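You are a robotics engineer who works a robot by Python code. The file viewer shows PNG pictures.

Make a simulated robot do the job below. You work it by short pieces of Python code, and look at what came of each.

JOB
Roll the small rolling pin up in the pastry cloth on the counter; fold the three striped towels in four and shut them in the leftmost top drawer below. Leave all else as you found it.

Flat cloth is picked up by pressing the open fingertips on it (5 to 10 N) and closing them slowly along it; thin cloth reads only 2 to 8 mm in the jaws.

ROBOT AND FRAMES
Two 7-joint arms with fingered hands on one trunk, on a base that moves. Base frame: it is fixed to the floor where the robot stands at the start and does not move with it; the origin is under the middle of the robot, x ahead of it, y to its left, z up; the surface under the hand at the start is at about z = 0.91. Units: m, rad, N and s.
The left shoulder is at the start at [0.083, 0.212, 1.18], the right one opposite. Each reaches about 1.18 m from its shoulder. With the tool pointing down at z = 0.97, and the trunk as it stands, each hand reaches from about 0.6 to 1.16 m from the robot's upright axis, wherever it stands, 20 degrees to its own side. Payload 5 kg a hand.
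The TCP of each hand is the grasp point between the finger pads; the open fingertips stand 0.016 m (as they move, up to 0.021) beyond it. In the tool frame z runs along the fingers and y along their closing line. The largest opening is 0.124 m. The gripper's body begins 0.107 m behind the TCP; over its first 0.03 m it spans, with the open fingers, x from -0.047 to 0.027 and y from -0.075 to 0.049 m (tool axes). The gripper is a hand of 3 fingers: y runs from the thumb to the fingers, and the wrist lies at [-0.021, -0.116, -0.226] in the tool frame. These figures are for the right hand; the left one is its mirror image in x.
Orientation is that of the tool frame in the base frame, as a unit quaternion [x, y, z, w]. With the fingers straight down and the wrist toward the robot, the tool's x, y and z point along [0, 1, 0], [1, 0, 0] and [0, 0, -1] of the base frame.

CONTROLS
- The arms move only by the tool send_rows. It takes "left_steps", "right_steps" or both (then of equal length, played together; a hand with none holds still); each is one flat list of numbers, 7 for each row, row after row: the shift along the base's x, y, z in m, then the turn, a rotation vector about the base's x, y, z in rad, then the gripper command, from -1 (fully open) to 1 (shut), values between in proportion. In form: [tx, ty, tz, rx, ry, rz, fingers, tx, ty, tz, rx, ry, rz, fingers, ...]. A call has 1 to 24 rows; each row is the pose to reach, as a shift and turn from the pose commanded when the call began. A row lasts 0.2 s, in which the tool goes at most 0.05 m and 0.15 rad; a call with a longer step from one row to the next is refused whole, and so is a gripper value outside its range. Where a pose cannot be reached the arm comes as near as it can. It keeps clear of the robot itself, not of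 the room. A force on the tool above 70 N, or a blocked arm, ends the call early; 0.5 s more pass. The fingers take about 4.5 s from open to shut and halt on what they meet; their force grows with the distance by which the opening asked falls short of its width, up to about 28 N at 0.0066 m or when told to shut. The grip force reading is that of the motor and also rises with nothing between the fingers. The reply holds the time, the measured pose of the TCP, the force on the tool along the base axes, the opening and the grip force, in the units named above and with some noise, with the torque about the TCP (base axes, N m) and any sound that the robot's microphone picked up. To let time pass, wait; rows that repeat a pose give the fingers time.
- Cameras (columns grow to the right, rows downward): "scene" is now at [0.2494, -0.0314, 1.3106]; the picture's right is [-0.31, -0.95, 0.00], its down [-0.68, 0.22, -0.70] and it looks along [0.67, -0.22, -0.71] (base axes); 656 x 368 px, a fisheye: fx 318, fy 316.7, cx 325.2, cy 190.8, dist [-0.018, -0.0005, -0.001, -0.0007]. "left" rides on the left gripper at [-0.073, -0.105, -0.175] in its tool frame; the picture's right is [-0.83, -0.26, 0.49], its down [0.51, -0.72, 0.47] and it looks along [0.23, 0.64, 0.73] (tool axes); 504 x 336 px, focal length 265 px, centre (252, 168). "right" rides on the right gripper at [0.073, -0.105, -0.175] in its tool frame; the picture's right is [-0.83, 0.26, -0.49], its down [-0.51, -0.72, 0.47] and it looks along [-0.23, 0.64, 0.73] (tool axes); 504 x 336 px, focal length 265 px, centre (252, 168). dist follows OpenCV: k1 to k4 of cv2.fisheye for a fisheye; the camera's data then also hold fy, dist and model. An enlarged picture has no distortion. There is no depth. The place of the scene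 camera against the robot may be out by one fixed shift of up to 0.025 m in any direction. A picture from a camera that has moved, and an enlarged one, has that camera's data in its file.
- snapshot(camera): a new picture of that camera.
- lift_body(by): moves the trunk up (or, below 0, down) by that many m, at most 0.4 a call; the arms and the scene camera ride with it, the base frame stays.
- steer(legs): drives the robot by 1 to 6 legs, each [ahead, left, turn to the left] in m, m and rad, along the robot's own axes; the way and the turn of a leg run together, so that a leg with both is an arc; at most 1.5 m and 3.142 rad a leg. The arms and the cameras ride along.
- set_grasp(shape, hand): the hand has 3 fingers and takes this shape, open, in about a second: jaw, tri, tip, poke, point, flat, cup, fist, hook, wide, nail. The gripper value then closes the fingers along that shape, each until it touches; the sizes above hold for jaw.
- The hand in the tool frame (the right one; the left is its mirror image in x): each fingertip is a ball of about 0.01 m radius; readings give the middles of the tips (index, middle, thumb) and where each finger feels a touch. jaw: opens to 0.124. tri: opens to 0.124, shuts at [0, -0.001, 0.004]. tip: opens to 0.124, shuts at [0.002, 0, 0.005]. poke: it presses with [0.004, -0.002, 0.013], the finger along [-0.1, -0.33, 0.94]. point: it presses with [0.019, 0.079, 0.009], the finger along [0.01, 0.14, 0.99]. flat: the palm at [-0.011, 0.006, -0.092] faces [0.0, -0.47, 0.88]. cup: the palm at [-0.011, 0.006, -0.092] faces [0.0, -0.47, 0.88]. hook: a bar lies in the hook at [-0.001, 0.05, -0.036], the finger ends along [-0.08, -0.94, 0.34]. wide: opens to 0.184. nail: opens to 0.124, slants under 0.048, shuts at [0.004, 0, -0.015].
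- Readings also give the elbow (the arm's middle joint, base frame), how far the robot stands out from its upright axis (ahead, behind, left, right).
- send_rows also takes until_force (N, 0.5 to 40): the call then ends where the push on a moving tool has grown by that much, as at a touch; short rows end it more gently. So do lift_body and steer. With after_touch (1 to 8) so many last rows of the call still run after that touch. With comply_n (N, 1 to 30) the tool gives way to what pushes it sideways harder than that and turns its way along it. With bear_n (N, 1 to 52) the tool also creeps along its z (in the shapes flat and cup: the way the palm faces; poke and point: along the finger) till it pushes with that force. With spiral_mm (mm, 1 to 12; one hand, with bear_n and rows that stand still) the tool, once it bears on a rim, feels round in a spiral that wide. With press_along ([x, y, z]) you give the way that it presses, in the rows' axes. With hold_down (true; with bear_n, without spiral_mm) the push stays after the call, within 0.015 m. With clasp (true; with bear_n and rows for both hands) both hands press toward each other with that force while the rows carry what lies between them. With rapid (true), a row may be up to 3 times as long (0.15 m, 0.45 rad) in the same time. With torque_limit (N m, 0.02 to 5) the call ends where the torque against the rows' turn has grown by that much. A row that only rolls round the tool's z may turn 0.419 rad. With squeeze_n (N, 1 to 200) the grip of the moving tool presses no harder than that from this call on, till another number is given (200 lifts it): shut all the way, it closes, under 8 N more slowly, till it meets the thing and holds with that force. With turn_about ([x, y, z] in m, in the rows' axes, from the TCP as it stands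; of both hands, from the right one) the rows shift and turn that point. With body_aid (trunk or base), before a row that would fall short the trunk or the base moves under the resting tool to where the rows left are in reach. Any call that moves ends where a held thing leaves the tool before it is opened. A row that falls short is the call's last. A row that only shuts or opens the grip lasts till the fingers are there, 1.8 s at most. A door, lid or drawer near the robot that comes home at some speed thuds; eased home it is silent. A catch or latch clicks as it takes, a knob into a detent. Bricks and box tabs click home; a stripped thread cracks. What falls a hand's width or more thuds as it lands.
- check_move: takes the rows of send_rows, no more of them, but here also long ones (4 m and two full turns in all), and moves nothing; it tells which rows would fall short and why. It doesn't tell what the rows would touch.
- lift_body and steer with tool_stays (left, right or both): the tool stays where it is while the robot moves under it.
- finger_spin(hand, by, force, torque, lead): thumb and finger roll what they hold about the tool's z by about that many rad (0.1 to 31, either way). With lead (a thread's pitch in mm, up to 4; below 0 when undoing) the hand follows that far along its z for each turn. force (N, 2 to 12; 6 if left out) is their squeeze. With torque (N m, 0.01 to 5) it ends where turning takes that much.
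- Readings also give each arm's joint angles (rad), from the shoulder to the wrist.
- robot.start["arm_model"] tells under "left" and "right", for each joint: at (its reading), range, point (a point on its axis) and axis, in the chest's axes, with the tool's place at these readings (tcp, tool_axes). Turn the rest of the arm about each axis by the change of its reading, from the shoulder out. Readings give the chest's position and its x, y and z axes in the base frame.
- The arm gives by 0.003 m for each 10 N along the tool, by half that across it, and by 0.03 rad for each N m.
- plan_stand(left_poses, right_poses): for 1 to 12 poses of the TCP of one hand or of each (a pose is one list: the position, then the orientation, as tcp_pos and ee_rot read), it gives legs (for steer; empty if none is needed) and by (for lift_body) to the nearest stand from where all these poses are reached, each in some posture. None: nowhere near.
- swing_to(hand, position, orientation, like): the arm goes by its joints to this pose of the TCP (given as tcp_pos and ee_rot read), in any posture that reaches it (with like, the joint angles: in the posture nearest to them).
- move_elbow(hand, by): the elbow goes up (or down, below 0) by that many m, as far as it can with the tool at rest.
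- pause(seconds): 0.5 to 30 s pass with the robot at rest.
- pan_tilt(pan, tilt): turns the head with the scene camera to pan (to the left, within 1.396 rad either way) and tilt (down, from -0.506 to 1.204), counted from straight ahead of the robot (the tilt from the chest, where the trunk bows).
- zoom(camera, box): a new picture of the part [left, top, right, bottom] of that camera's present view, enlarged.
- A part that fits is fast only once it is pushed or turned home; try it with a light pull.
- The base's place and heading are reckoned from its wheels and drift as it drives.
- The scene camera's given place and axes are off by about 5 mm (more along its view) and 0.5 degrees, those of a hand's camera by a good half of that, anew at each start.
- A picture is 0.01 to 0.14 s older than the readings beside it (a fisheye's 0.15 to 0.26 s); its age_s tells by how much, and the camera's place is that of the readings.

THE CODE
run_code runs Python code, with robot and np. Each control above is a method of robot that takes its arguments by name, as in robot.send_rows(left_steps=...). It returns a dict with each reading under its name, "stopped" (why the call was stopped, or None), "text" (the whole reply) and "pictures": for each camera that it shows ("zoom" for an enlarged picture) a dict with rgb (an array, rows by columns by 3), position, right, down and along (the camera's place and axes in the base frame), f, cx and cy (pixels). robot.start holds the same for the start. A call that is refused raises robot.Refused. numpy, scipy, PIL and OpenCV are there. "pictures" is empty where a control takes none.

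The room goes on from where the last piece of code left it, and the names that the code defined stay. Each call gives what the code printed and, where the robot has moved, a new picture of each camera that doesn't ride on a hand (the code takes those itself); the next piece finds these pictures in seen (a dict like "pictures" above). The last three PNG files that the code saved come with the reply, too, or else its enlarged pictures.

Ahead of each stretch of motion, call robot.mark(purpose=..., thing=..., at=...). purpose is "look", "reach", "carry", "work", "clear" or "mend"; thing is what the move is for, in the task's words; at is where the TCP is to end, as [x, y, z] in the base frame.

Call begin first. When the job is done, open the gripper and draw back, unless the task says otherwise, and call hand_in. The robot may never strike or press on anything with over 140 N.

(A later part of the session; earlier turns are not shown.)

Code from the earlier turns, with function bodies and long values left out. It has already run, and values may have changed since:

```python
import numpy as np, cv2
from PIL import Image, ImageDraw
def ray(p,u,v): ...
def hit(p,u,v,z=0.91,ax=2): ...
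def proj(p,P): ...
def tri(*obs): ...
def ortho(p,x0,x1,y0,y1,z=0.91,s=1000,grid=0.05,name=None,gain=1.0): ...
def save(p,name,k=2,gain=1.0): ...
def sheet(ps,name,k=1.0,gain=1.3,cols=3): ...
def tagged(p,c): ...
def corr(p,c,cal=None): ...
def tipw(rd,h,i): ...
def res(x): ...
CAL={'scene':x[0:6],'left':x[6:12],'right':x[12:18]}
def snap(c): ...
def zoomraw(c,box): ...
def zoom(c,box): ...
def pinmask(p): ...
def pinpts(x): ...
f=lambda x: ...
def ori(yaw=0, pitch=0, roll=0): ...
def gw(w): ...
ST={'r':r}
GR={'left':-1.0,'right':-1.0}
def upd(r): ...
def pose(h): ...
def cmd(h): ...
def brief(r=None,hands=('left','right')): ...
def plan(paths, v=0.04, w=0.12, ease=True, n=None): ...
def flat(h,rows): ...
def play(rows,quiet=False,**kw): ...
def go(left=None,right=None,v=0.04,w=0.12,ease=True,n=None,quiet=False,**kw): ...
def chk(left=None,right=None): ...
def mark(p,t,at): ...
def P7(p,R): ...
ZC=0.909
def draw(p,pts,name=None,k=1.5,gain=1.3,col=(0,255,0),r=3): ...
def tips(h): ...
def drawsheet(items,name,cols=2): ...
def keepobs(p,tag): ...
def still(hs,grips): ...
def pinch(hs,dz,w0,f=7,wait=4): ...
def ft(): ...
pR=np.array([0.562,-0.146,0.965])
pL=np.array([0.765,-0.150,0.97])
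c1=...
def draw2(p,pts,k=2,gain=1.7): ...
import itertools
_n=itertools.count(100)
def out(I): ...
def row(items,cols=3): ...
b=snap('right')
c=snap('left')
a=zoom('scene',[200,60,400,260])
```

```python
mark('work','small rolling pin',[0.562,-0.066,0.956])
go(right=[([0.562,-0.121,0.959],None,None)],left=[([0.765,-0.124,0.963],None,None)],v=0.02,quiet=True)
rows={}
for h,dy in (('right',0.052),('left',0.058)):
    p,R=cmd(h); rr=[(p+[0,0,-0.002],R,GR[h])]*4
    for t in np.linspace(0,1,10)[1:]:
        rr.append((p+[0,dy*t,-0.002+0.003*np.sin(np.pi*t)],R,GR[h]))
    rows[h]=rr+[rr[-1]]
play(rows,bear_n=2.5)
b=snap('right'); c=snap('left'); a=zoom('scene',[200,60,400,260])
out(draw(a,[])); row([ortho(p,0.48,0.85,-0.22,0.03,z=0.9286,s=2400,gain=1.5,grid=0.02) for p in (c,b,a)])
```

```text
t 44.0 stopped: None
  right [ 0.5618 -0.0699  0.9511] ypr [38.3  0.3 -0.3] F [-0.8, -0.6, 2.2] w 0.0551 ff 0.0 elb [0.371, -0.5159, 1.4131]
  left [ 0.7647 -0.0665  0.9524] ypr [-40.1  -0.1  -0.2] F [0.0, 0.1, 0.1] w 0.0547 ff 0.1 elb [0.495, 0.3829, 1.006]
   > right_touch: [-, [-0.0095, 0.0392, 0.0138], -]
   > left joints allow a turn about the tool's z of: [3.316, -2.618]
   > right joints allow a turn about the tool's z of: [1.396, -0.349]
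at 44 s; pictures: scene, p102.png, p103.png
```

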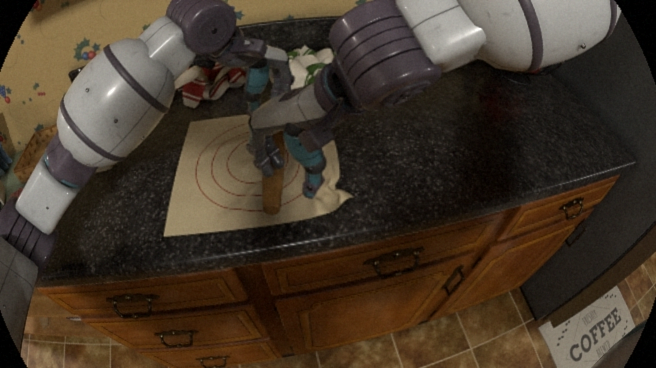

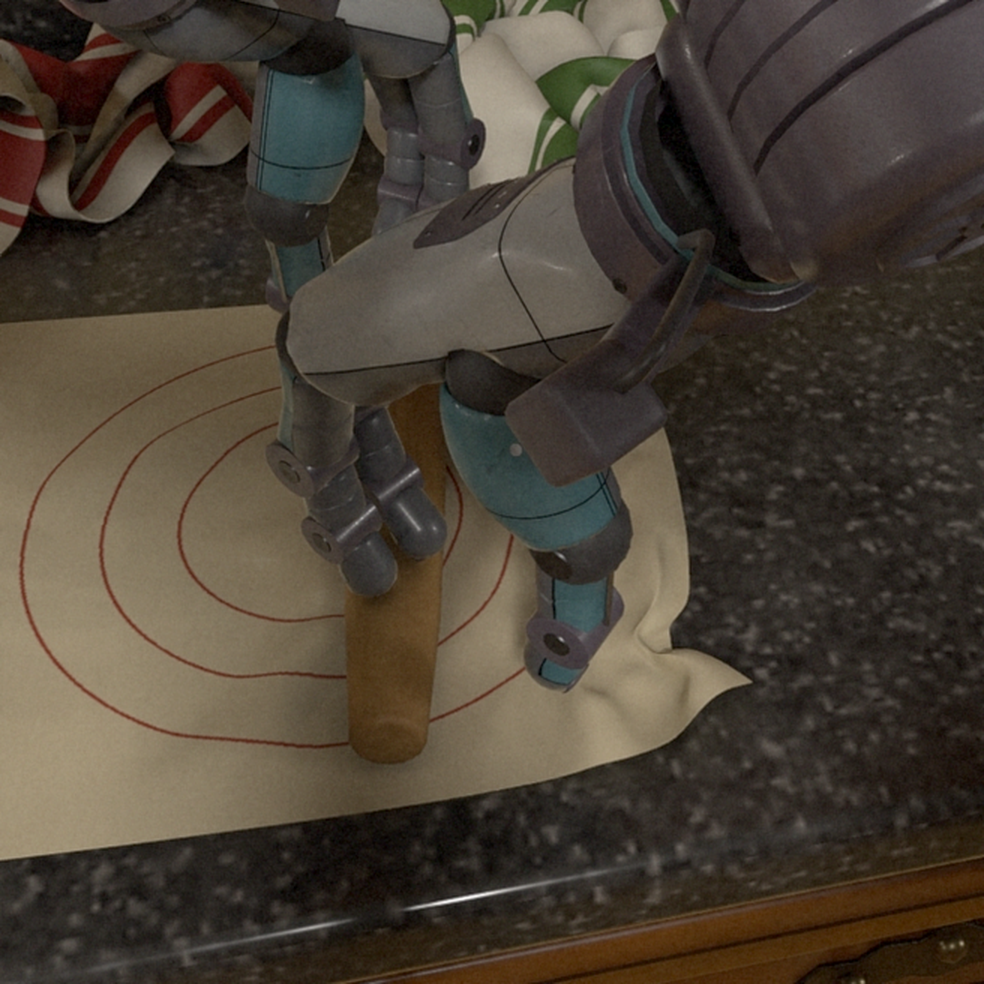

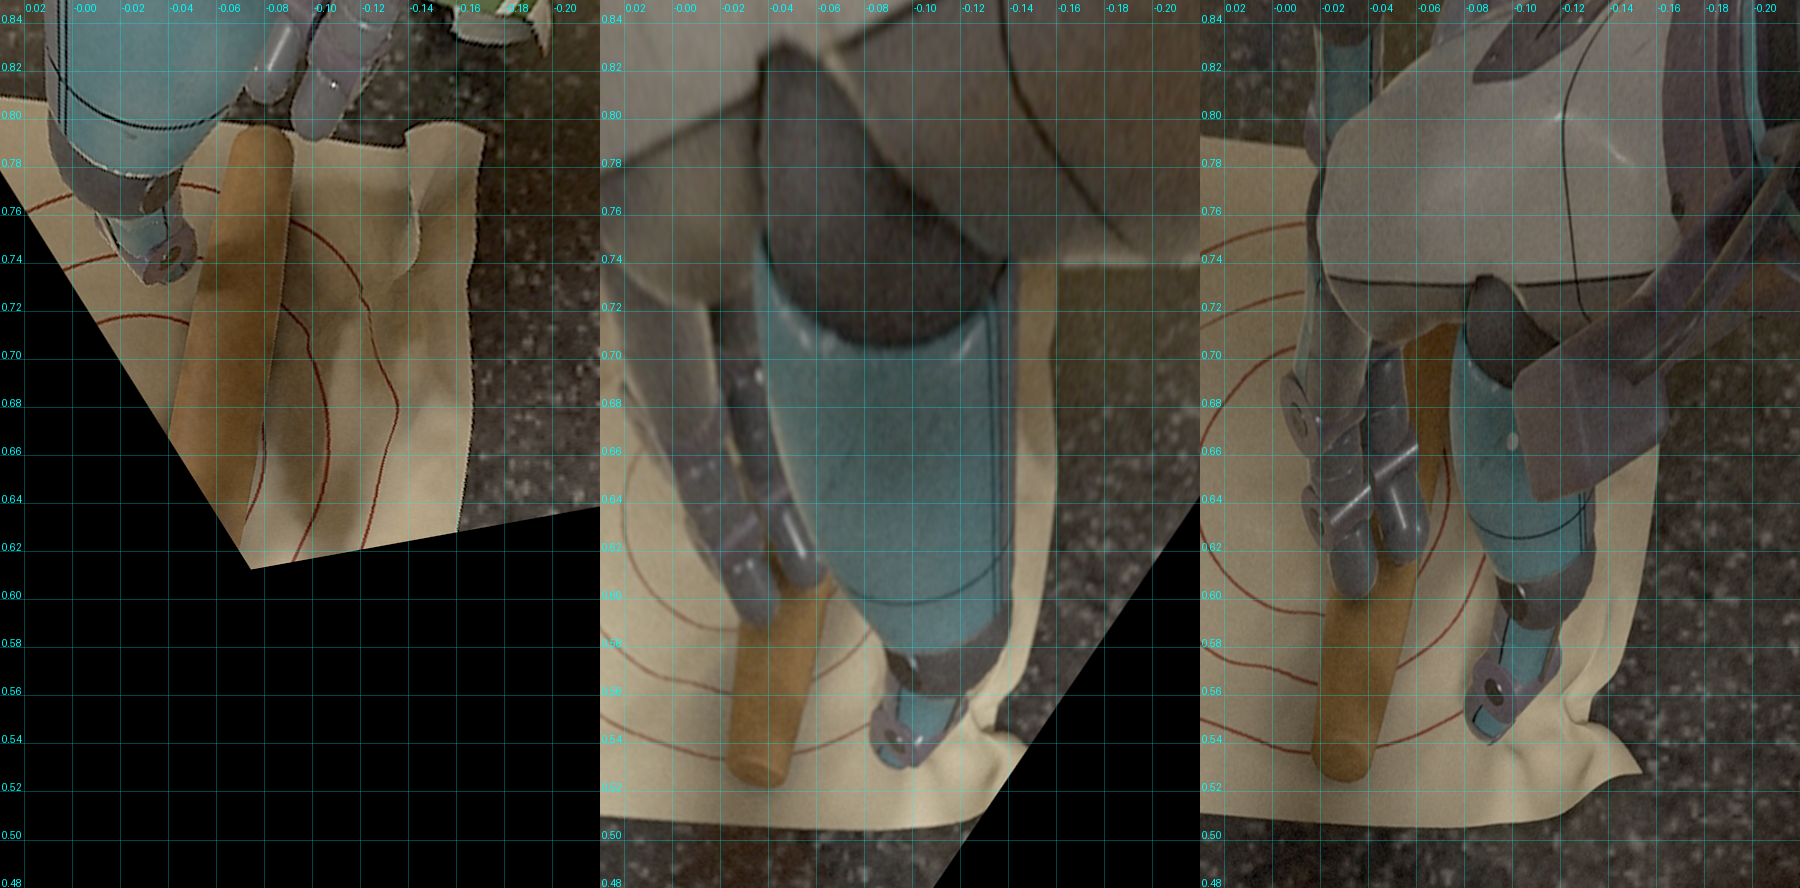

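```python
c2=zoom('left',[200,90,420,260])
row([ortho(p,0.48,0.85,-0.22,0.03,z=0.912,s=2400,gain=1.5,grid=0.02) for p in (c,b,a)])
out(draw(c2,[],k=2,gain=1.6))
```

```text
at 44 s; pictures: p104.png, p105.png
```

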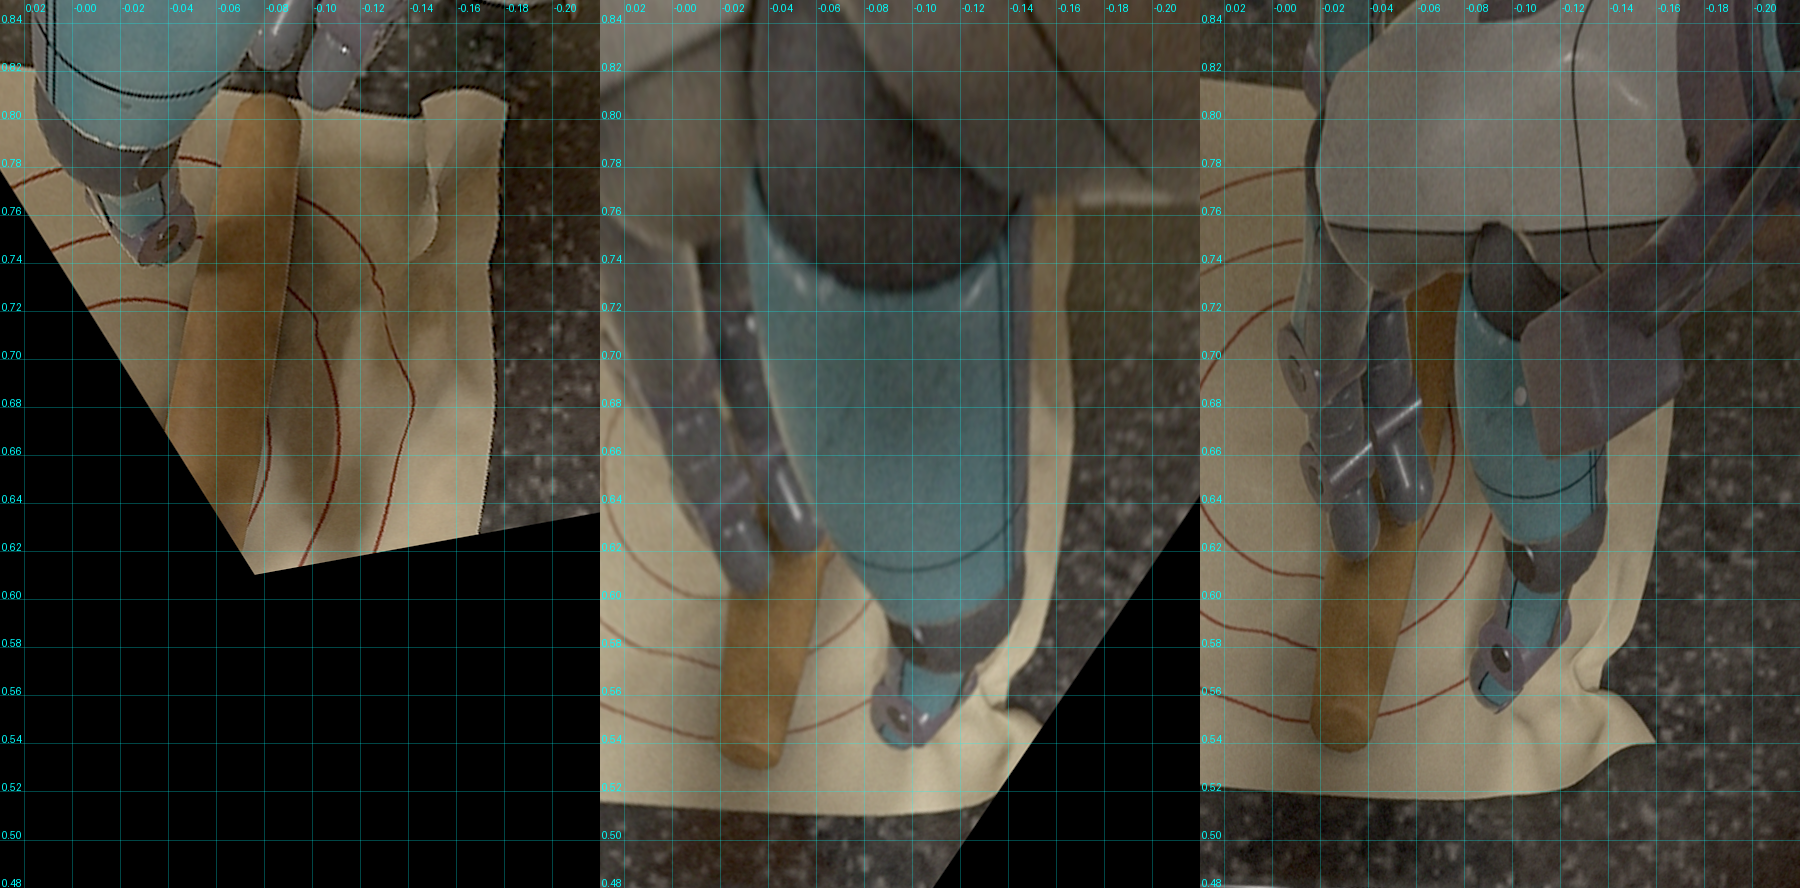

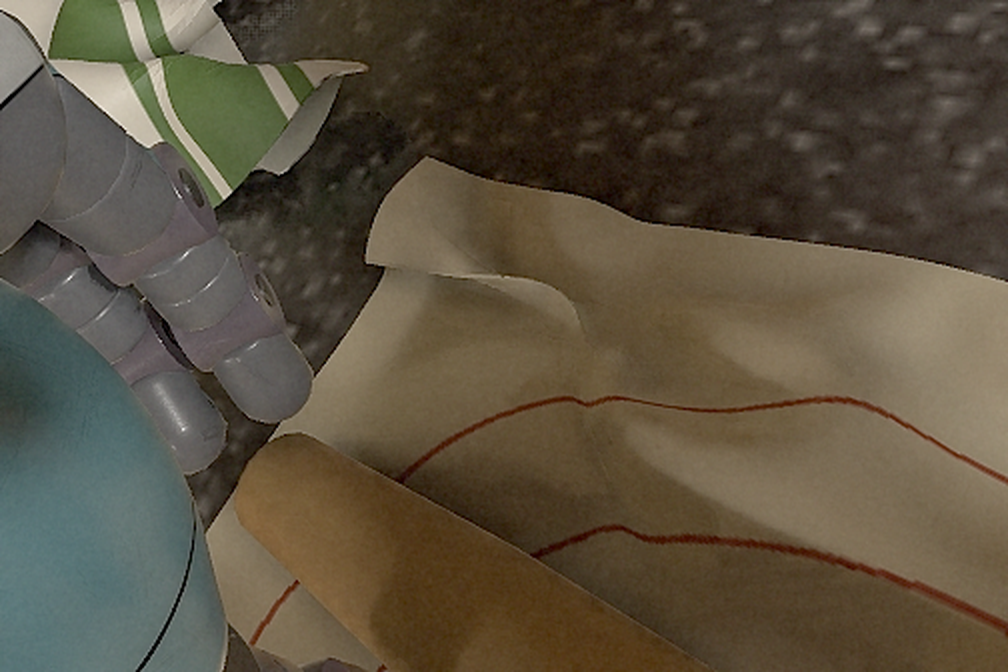

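```python
pR=np.array([0.555,-0.113,0.932]); pL=np.array([0.755,-0.136,0.936])
mark('reach','pastry cloth',pR)
go(right=[([0.561,-0.075,0.966],None,None),(pR+[0,0,0.032],ori(42,2),gw(0.056)),(pR,None,None)],left=[([0.764,-0.07,0.972],None,None),(pL+[0,0,0.036],ori(-55,2),gw(0.052)),(pL,None,None)],v=0.025)
def pinch(hs,dz,f=8,wait=5,n=3):
    rows={}
    for h in hs:
        p,R=cmd(h); d=np.array([0,0,-1.])*(dz[h] if isinstance(dz,dict) else dz); q=p+d
        rows[h]=[(p+d/2,R,GR[h]),(q,R,GR[h])]+[(q,R,GR[h])]*wait+[(q,R,1.0)]*n
    return play(rows,bear_n=f)
mark('work','pastry cloth',pR-[0,0,0.01])
r=pinch(['left','right'],0.008); ft()
def look(box=[200,60,400,260]):
    global a,b,c
    b=snap('right'); c=snap('left'); a=zoom('scene',box)
    out(draw(a,[])); row([draw(c,[],k=1.8,gain=1.5),draw(b,[],k=1.8,gain=1.4)],2)
look()
b2=zoom('right',[190,170,340,300]); c2=zoom('left',[180,170,330,300]); row([draw(c2,[],k=1.8,gain=1.6),draw(b2,[],k=1.8)],2)
```

```text
t 46.3 stopped: None
  left [ 0.7557 -0.135   0.9365] ypr [-54.7   2.1   0.2] F [-0.2, 0.1, 0.2] w 0.0519 ff 0.0 elb [0.5059, 0.3399, 0.993]
  right [ 0.5549 -0.1122  0.932 ] ypr [41.6  1.8  0.4] F [-0.3, 0.2, 0.2] w 0.0562 ff 0.2 elb [0.3381, -0.5709, 1.369]
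   > left joints allow a turn about the tool's z of: [2.967, -2.793]
   > right joints allow a turn about the tool's z of: [2.094, -0.175]
t 51.3 stopped: None
  left [ 0.7548 -0.1362  0.9309] ypr [-54.7   2.    0.2] F [-2.2, 0.6, 6.4] w 0.0 ff 28.4 elb [0.504, 0.3391, 0.99]
  right [ 0.554  -0.1115  0.9229] ypr [41.6  1.7  0.4] F [-0.8, -0.5, 7.2] w 0.0 ff 27.8 elb [0.3432, -0.5709, 1.362]
   > left_touch: [-, -, [-0.0012, -0.016, 0.0169]]
   > left joints allow a turn about the tool's z of: [2.967, -2.793]
   > right joints allow a turn about the tool's z of: [2.094, -0.349]
left [[-0.0091, 0.0031, 0.0046], [0.0167, 0.0016, 0.004], [0.0018, -0.0113, 0.0055]]
right [[0.0085, 0.0005, 0.0037], [-0.0151, -0.0005, 0.0038], [-0.0026, -0.0092, 0.0025]]
at 52 s; pictures: scene, p106.png, p107.png, p108.png
```

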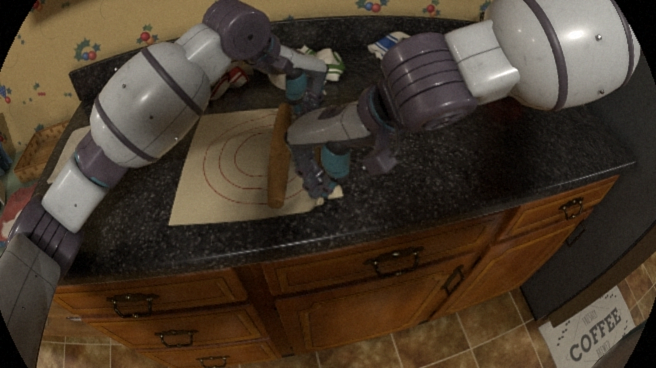

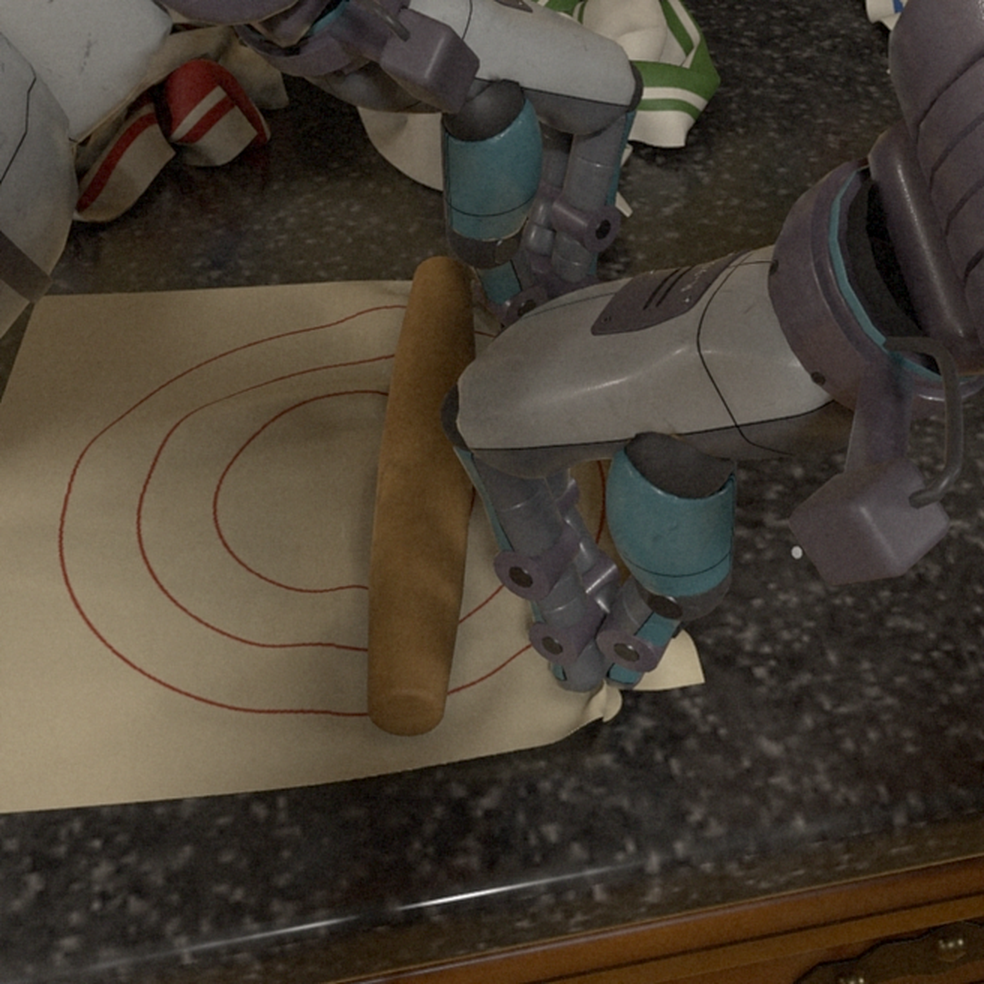

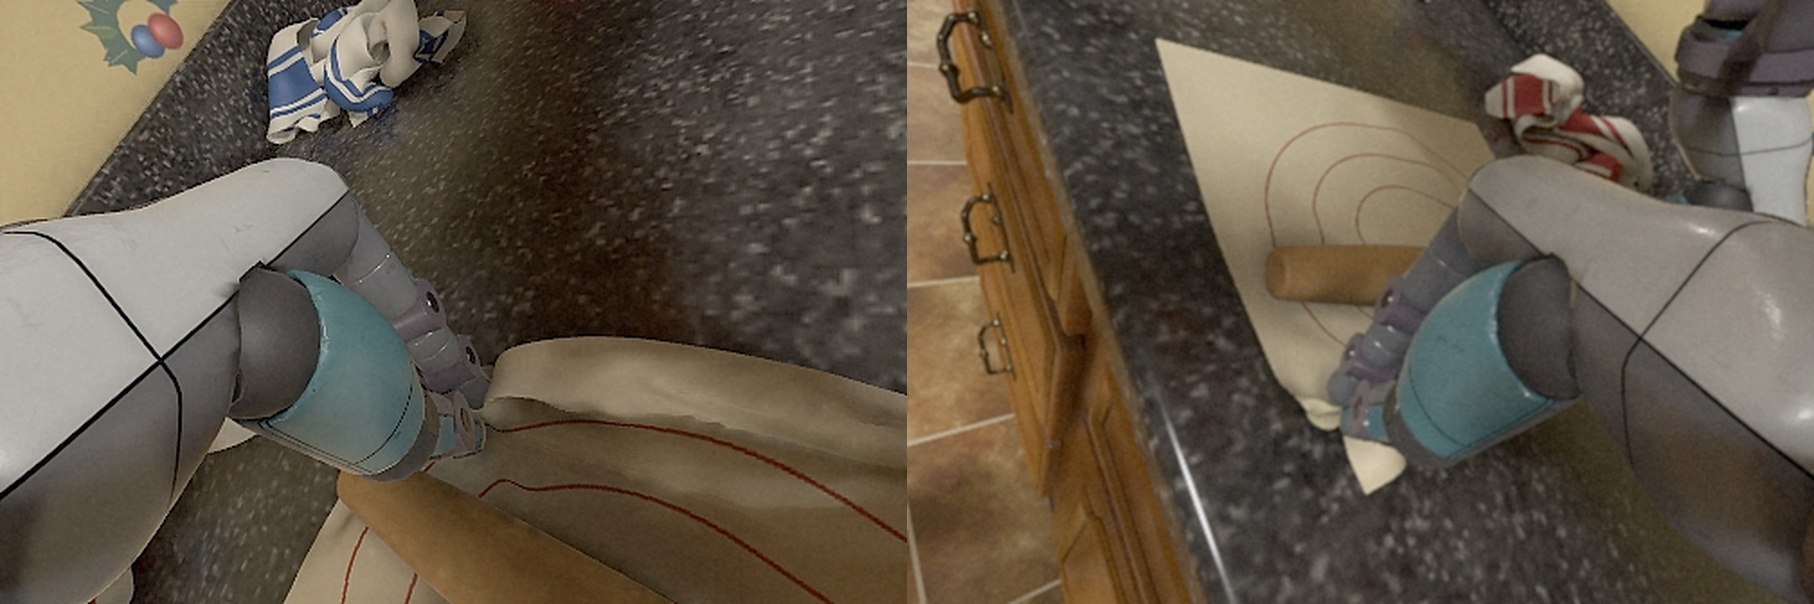

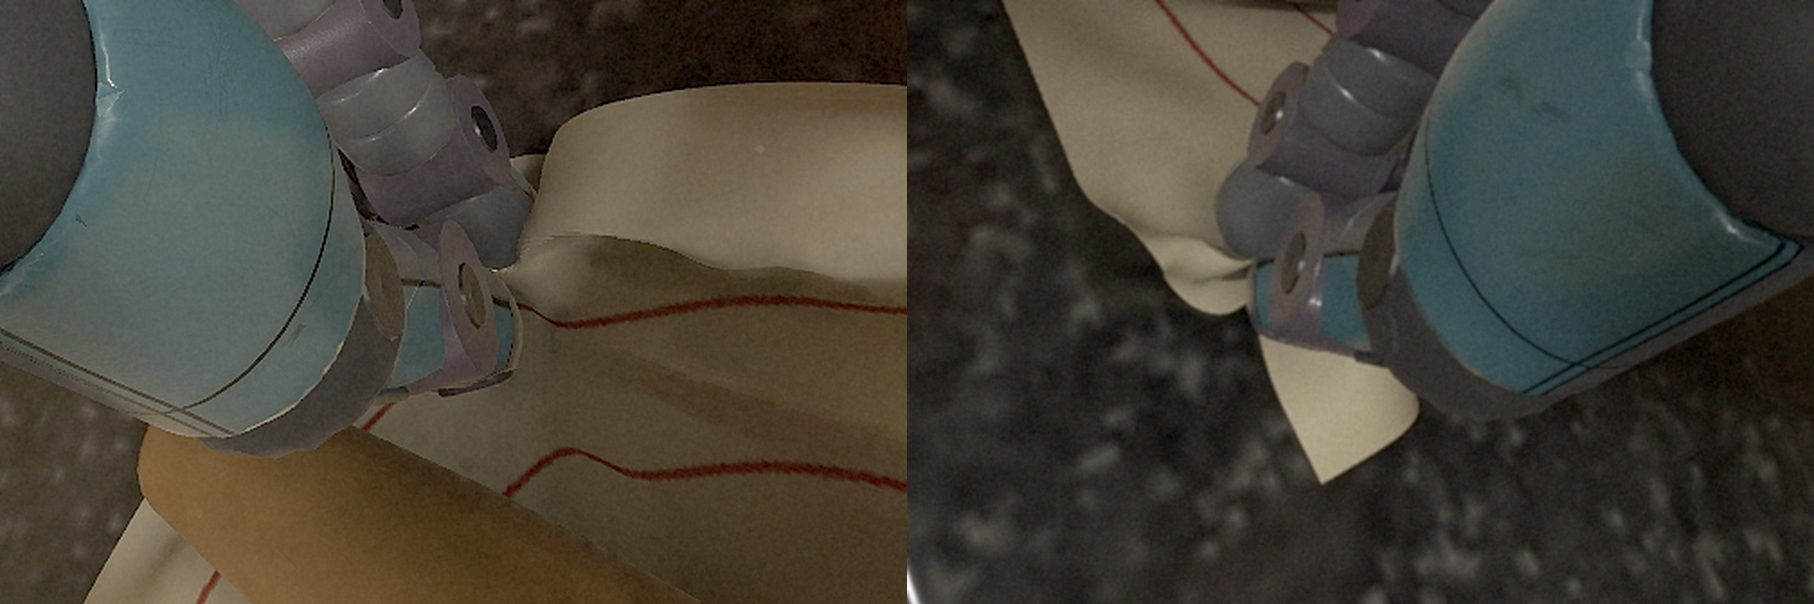

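```python
mark('work','pastry cloth',[0.556,-0.065,0.975])
go(right=[([0.554,-0.104,0.948],None,1.0),([0.556,-0.068,0.974],None,1.0)],left=[([0.755,-0.129,0.955],None,1.0),([0.760,-0.095,0.980],None,1.0)],v=0.012)
ft(); look()
```

```text
t 54.3 stopped: None
  left [ 0.7613 -0.0946  0.9752] ypr [-54.7   2.1   0.2] F [-0.6, 0.1, -0.5] w 0.0 ff 28.0 elb [0.504, 0.3661, 1.0101]
  right [ 0.5575 -0.0688  0.971 ] ypr [41.5  1.8  0.3] F [0.4, 0.1, 0.0] w 0.0 ff 28.1 elb [0.356, -0.534, 1.4071]
   > left joints allow a turn about the tool's z of: [2.967, -2.793]
   > right joints allow a turn about the tool's z of: [1.396, -0.175]
left [[-0.0093, 0.0047, 0.005], [0.0169, 0.0018, 0.0053], [0.0018, -0.0113, 0.0055]]
right [[0.0093, 0.0003, 0.0038], [-0.0139, -0.0005, 0.0042], [-0.0029, -0.0074, 0.0036]]
at 55 s; pictures: scene, p109.png, p110.png
```

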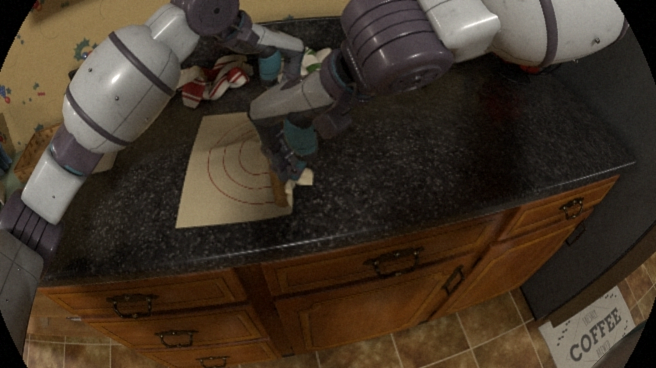

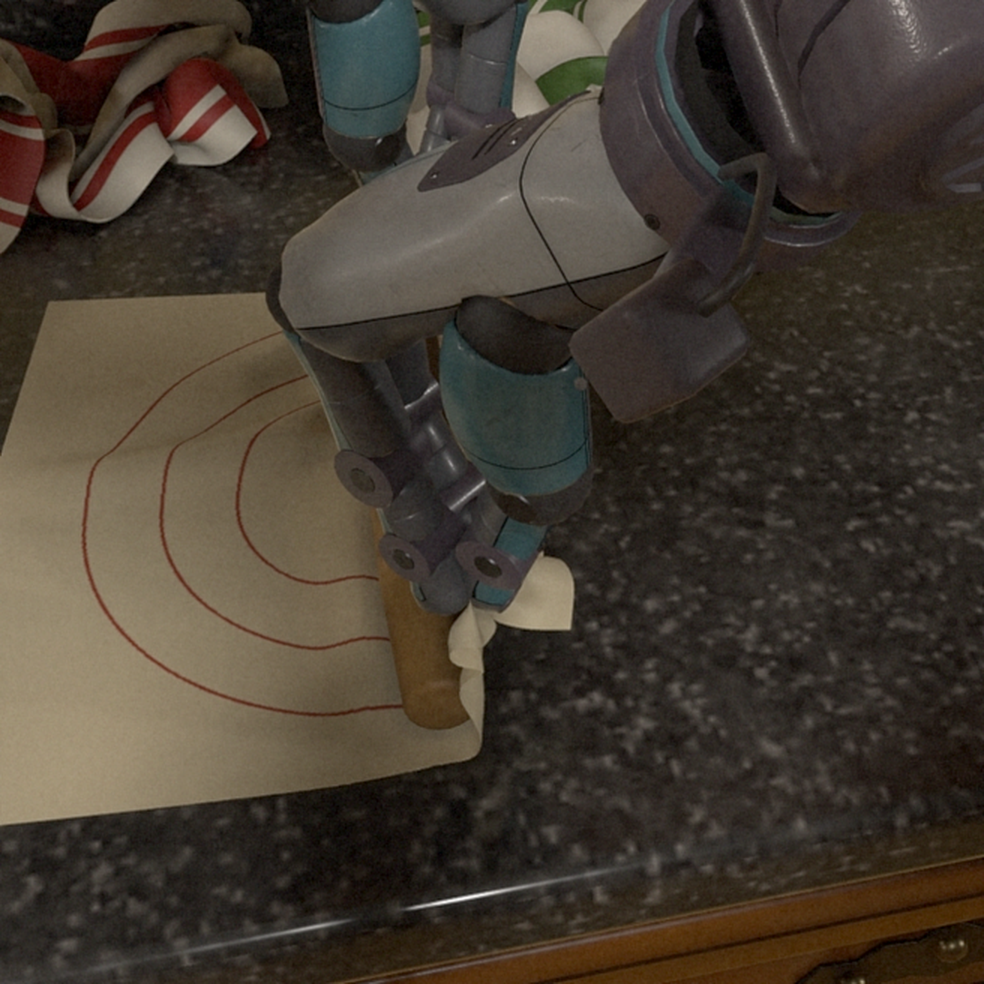

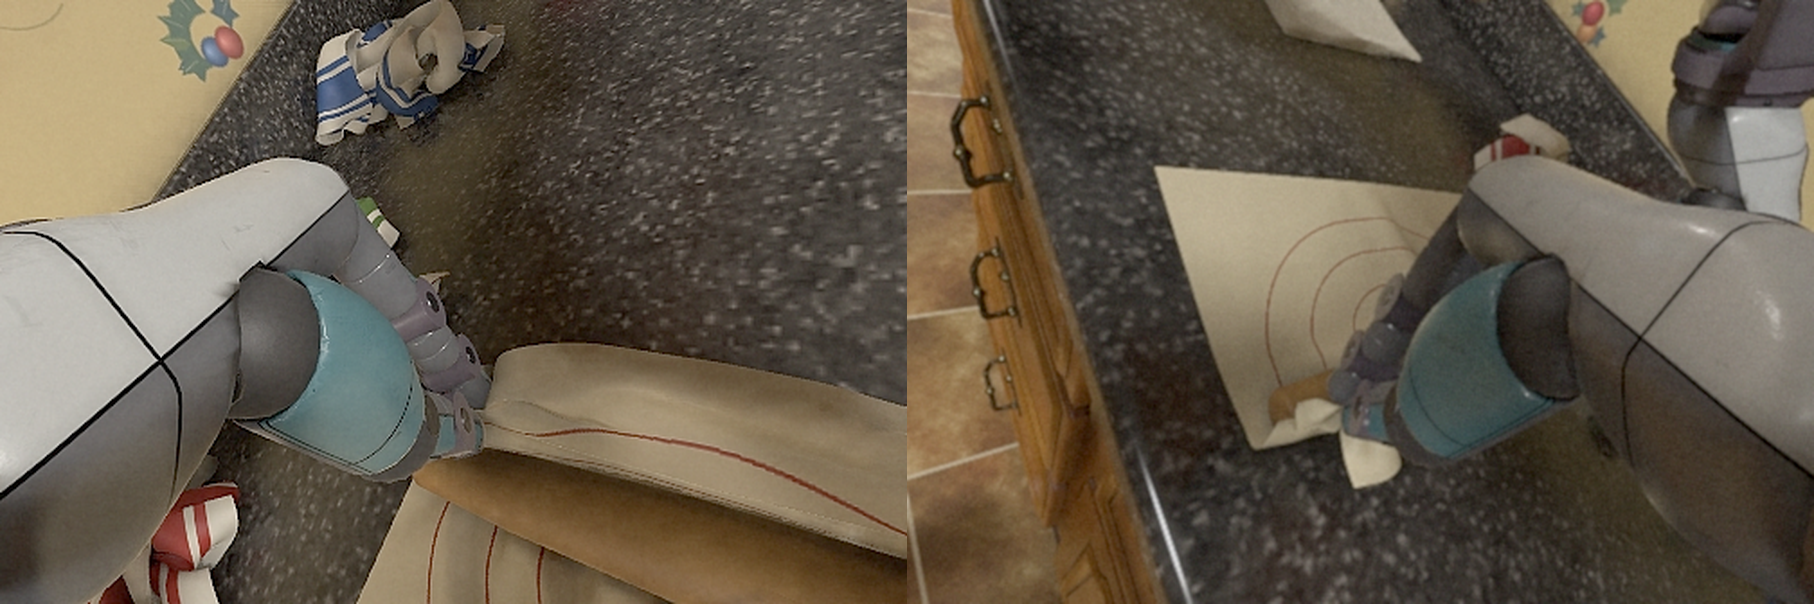

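```python
row([ortho(p,0.48,0.85,-0.22,0.03,z=0.9286,s=2400,gain=1.5,grid=0.02) for p in (c,b,a)])
mark('work','pastry cloth',[0.558,-0.008,0.958])
go(right=[([0.558,-0.04,0.973],None,1.0),([0.559,-0.008,0.960],ori(50,2),1.0)],left=[([0.764,-0.07,0.978],None,1.0),([0.768,-0.040,0.967],ori(-60,2),1.0)],v=0.01)
ft(); look()
for h in ('left','right'): print(ST['r'][h+'_joint angles'])
```

```text
t 56.8 stopped: None
  left [ 0.7695 -0.0393  0.9628] ypr [-60.1   1.9  -0. ] F [-0.3, 0.1, 1.2] w 0.0 ff 27.8 elb [0.4859, 0.4039, 1.0041]
  right [ 0.56   -0.0088  0.9567] ypr [50.2  2.1  0. ] F [0.4, 0.2, 0.2] w 0.0 ff 27.6 elb [0.4091, -0.505, 1.373]
   > left joints allow a turn about the tool's z of: [2.967, -1.222]
   > right joints allow a turn about the tool's z of: [1.047, -0.175]
left [[-0.0093, 0.0047, 0.005], [0.0169, 0.0018, 0.0053], [0.0018, -0.0113, 0.0055]]
right [[0.0093, 0.0003, 0.0038], [-0.0139, -0.0005, 0.0042], [-0.0029, -0.0074, 0.0036]]
[1.658, 0.471, -0.92, 1.712, 1.21, -1.34, -0.031]
[-0.431, 2.423, 0.904, 2.344, 1.094, -0.595, 1.007]
at 57 s; pictures: scene, p111.png, p112.png, p113.png
```

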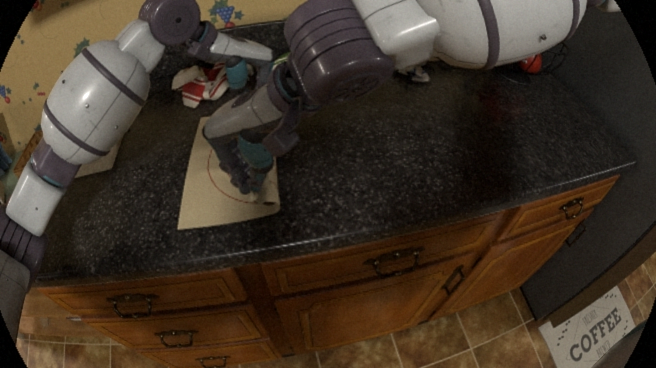

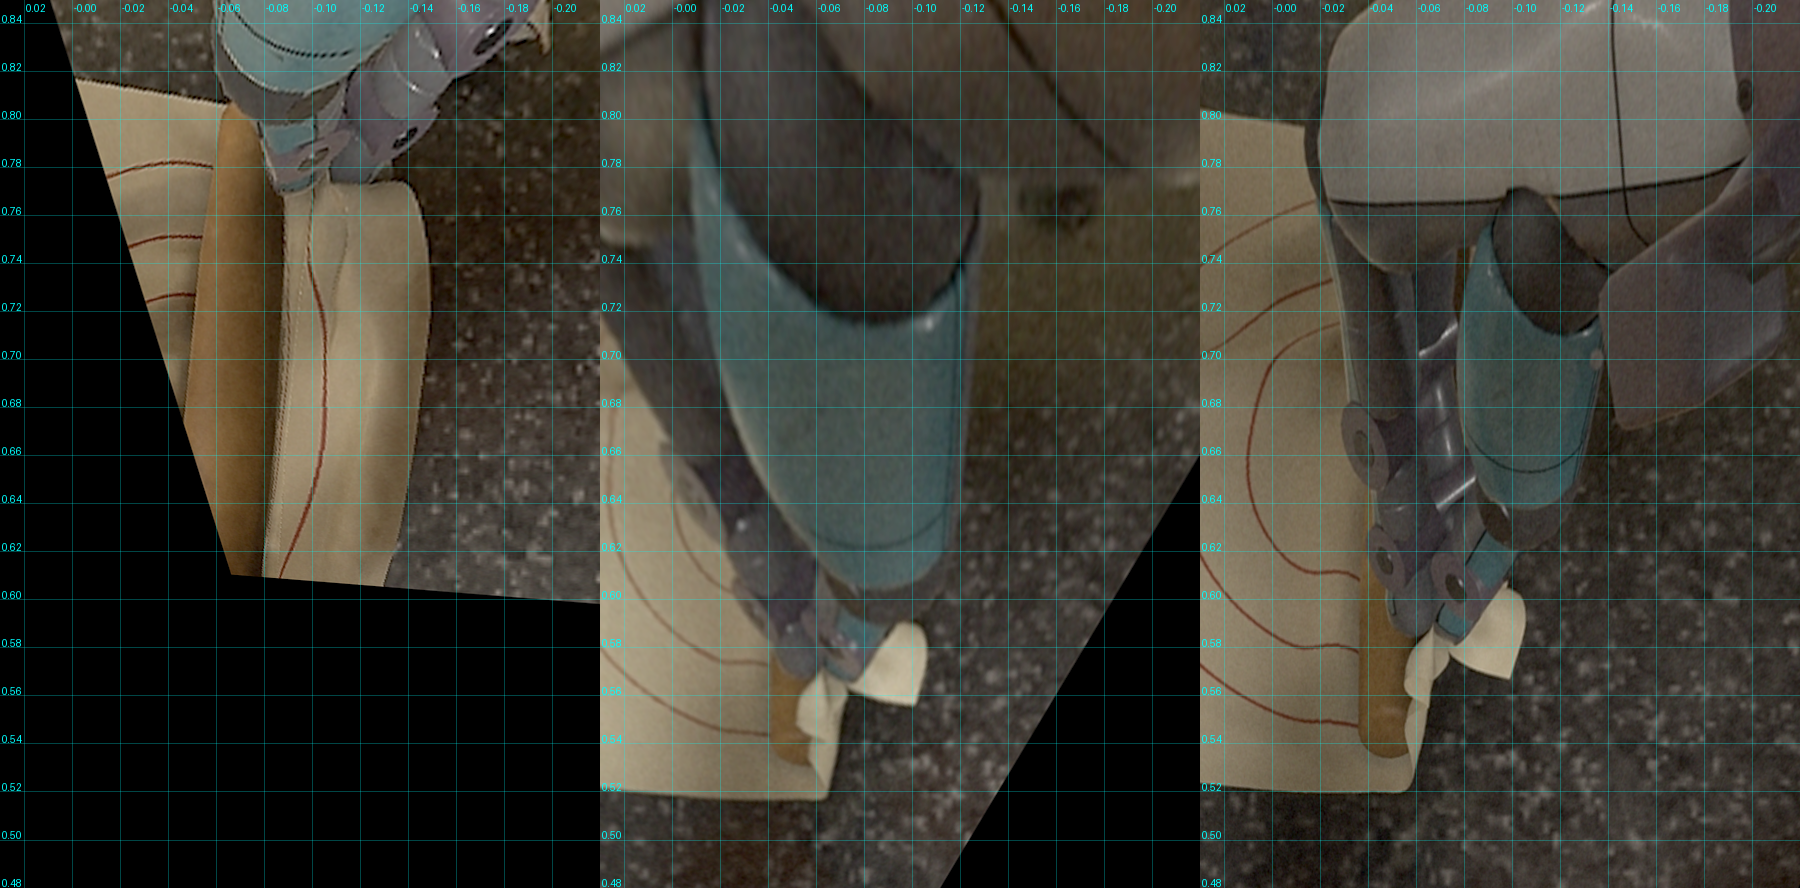

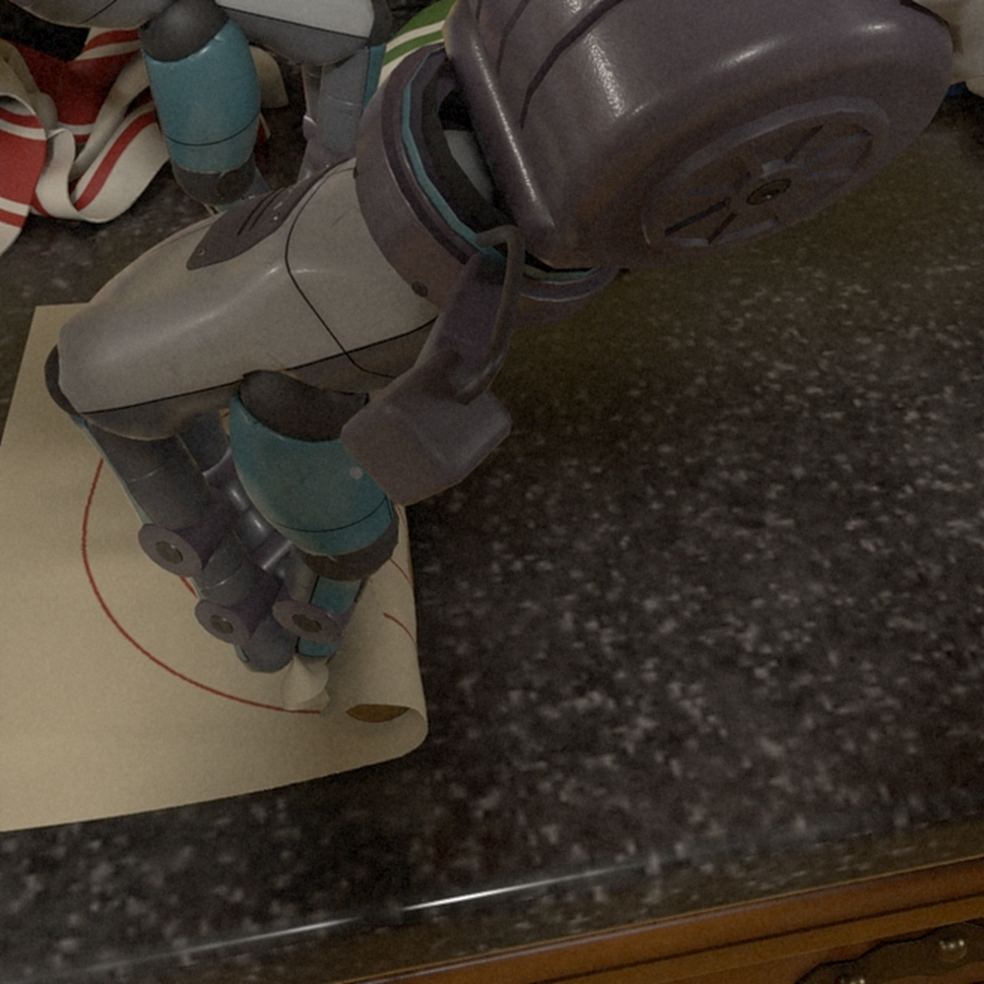

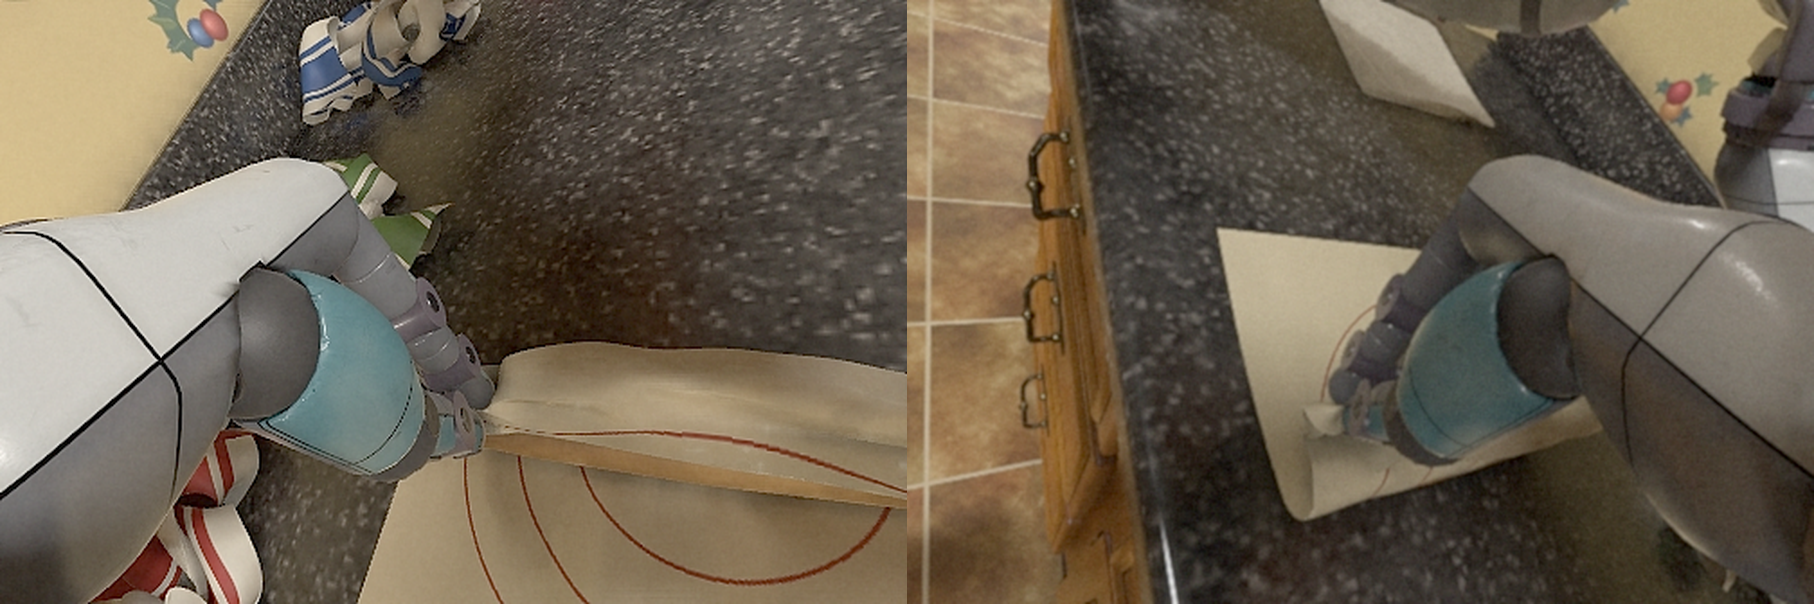

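```python
mark('clear','pastry cloth',[0.60,-0.05,1.0])
go(right=[([0.563,-0.003,0.958],None,gw(0.024))],n=5,quiet=True)
go(right=[([0.565,-0.005,0.99],ori(58,1),gw(0.04)),([0.60,-0.06,1.01],ori(82),gw(0.08))],v=0.025)
ft(); look(); print(ST['r']['right_joint angles'])
```

```text
t 60.3 stopped: None
  right [ 0.6016 -0.0607  1.0067] ypr [82.   0.4 -0.2] F [-0.3, 0.2, 0.2] w 0.0638 ff 0.0 elb [0.3871, -0.5559, 1.3179]
   > right joints allow a turn about the tool's z of: [2.094, -1.396]
left [[-0.0093, 0.0047, 0.005], [0.0169, 0.0018, 0.0053], [0.0018, -0.0113, 0.0055]]
right [[0.0096, 0.0432, 0.0053], [-0.0152, 0.0444, 0.0048], [0.0009, -0.044, 0.0043]]
[-0.55, 2.274, 1.115, 2.086, 2.066, -0.744, -0.45]
at 61 s; pictures: scene, p114.png, p115.png
```

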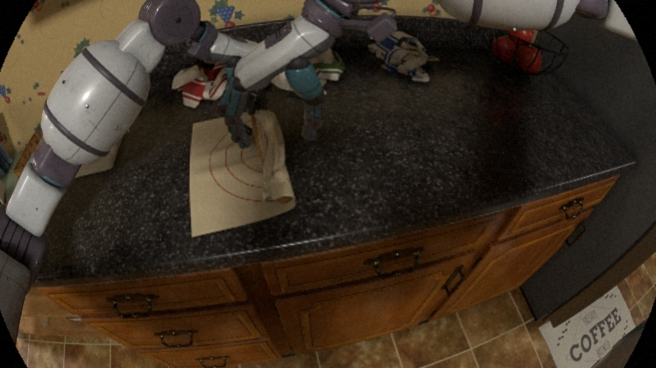

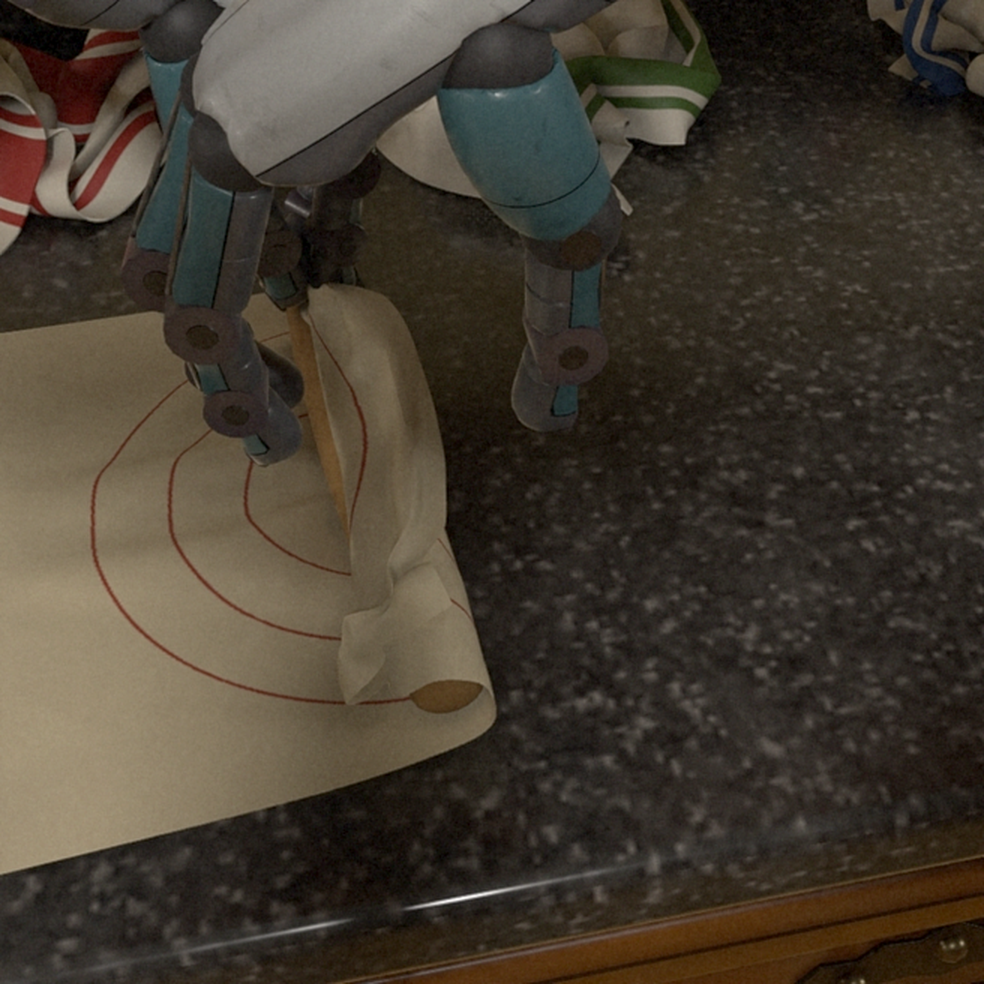

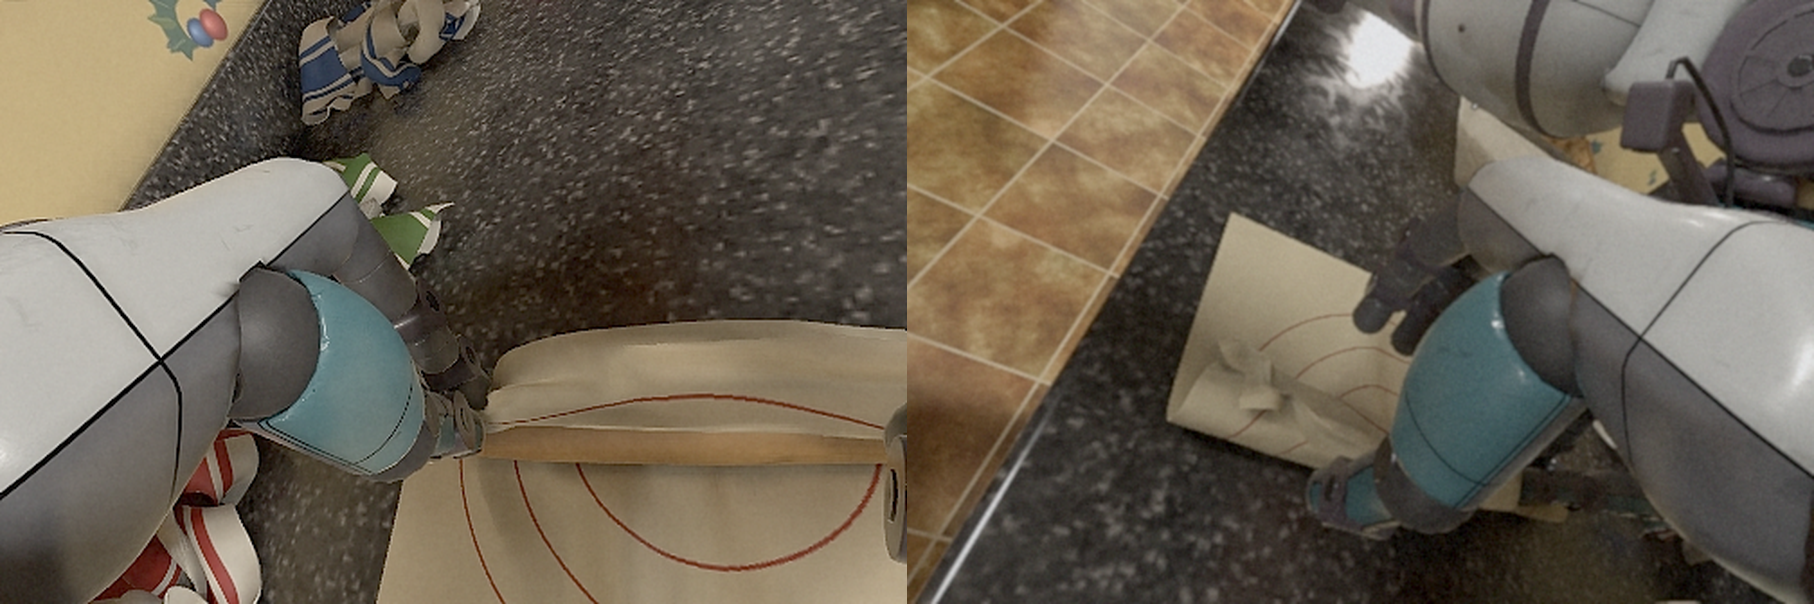

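```python
a=zoom('scene',[225,100,335,215]); b2=zoom('right',[130,160,330,310]); c2=zoom('left',[250,140,504,300])
out(draw(a,[],gain=1.5)); row([draw(c2,[],k=1.8,gain=1.4),draw(b2,[],k=1.8,gain=1.6)],2)
row([ortho(p,0.48,0.85,-0.15,0.10,z=0.945,s=2400,gain=1.5,grid=0.02) for p in (c,b,a)])
```

```text
at 62 s; pictures: p116.png, p117.png, p118.png
```

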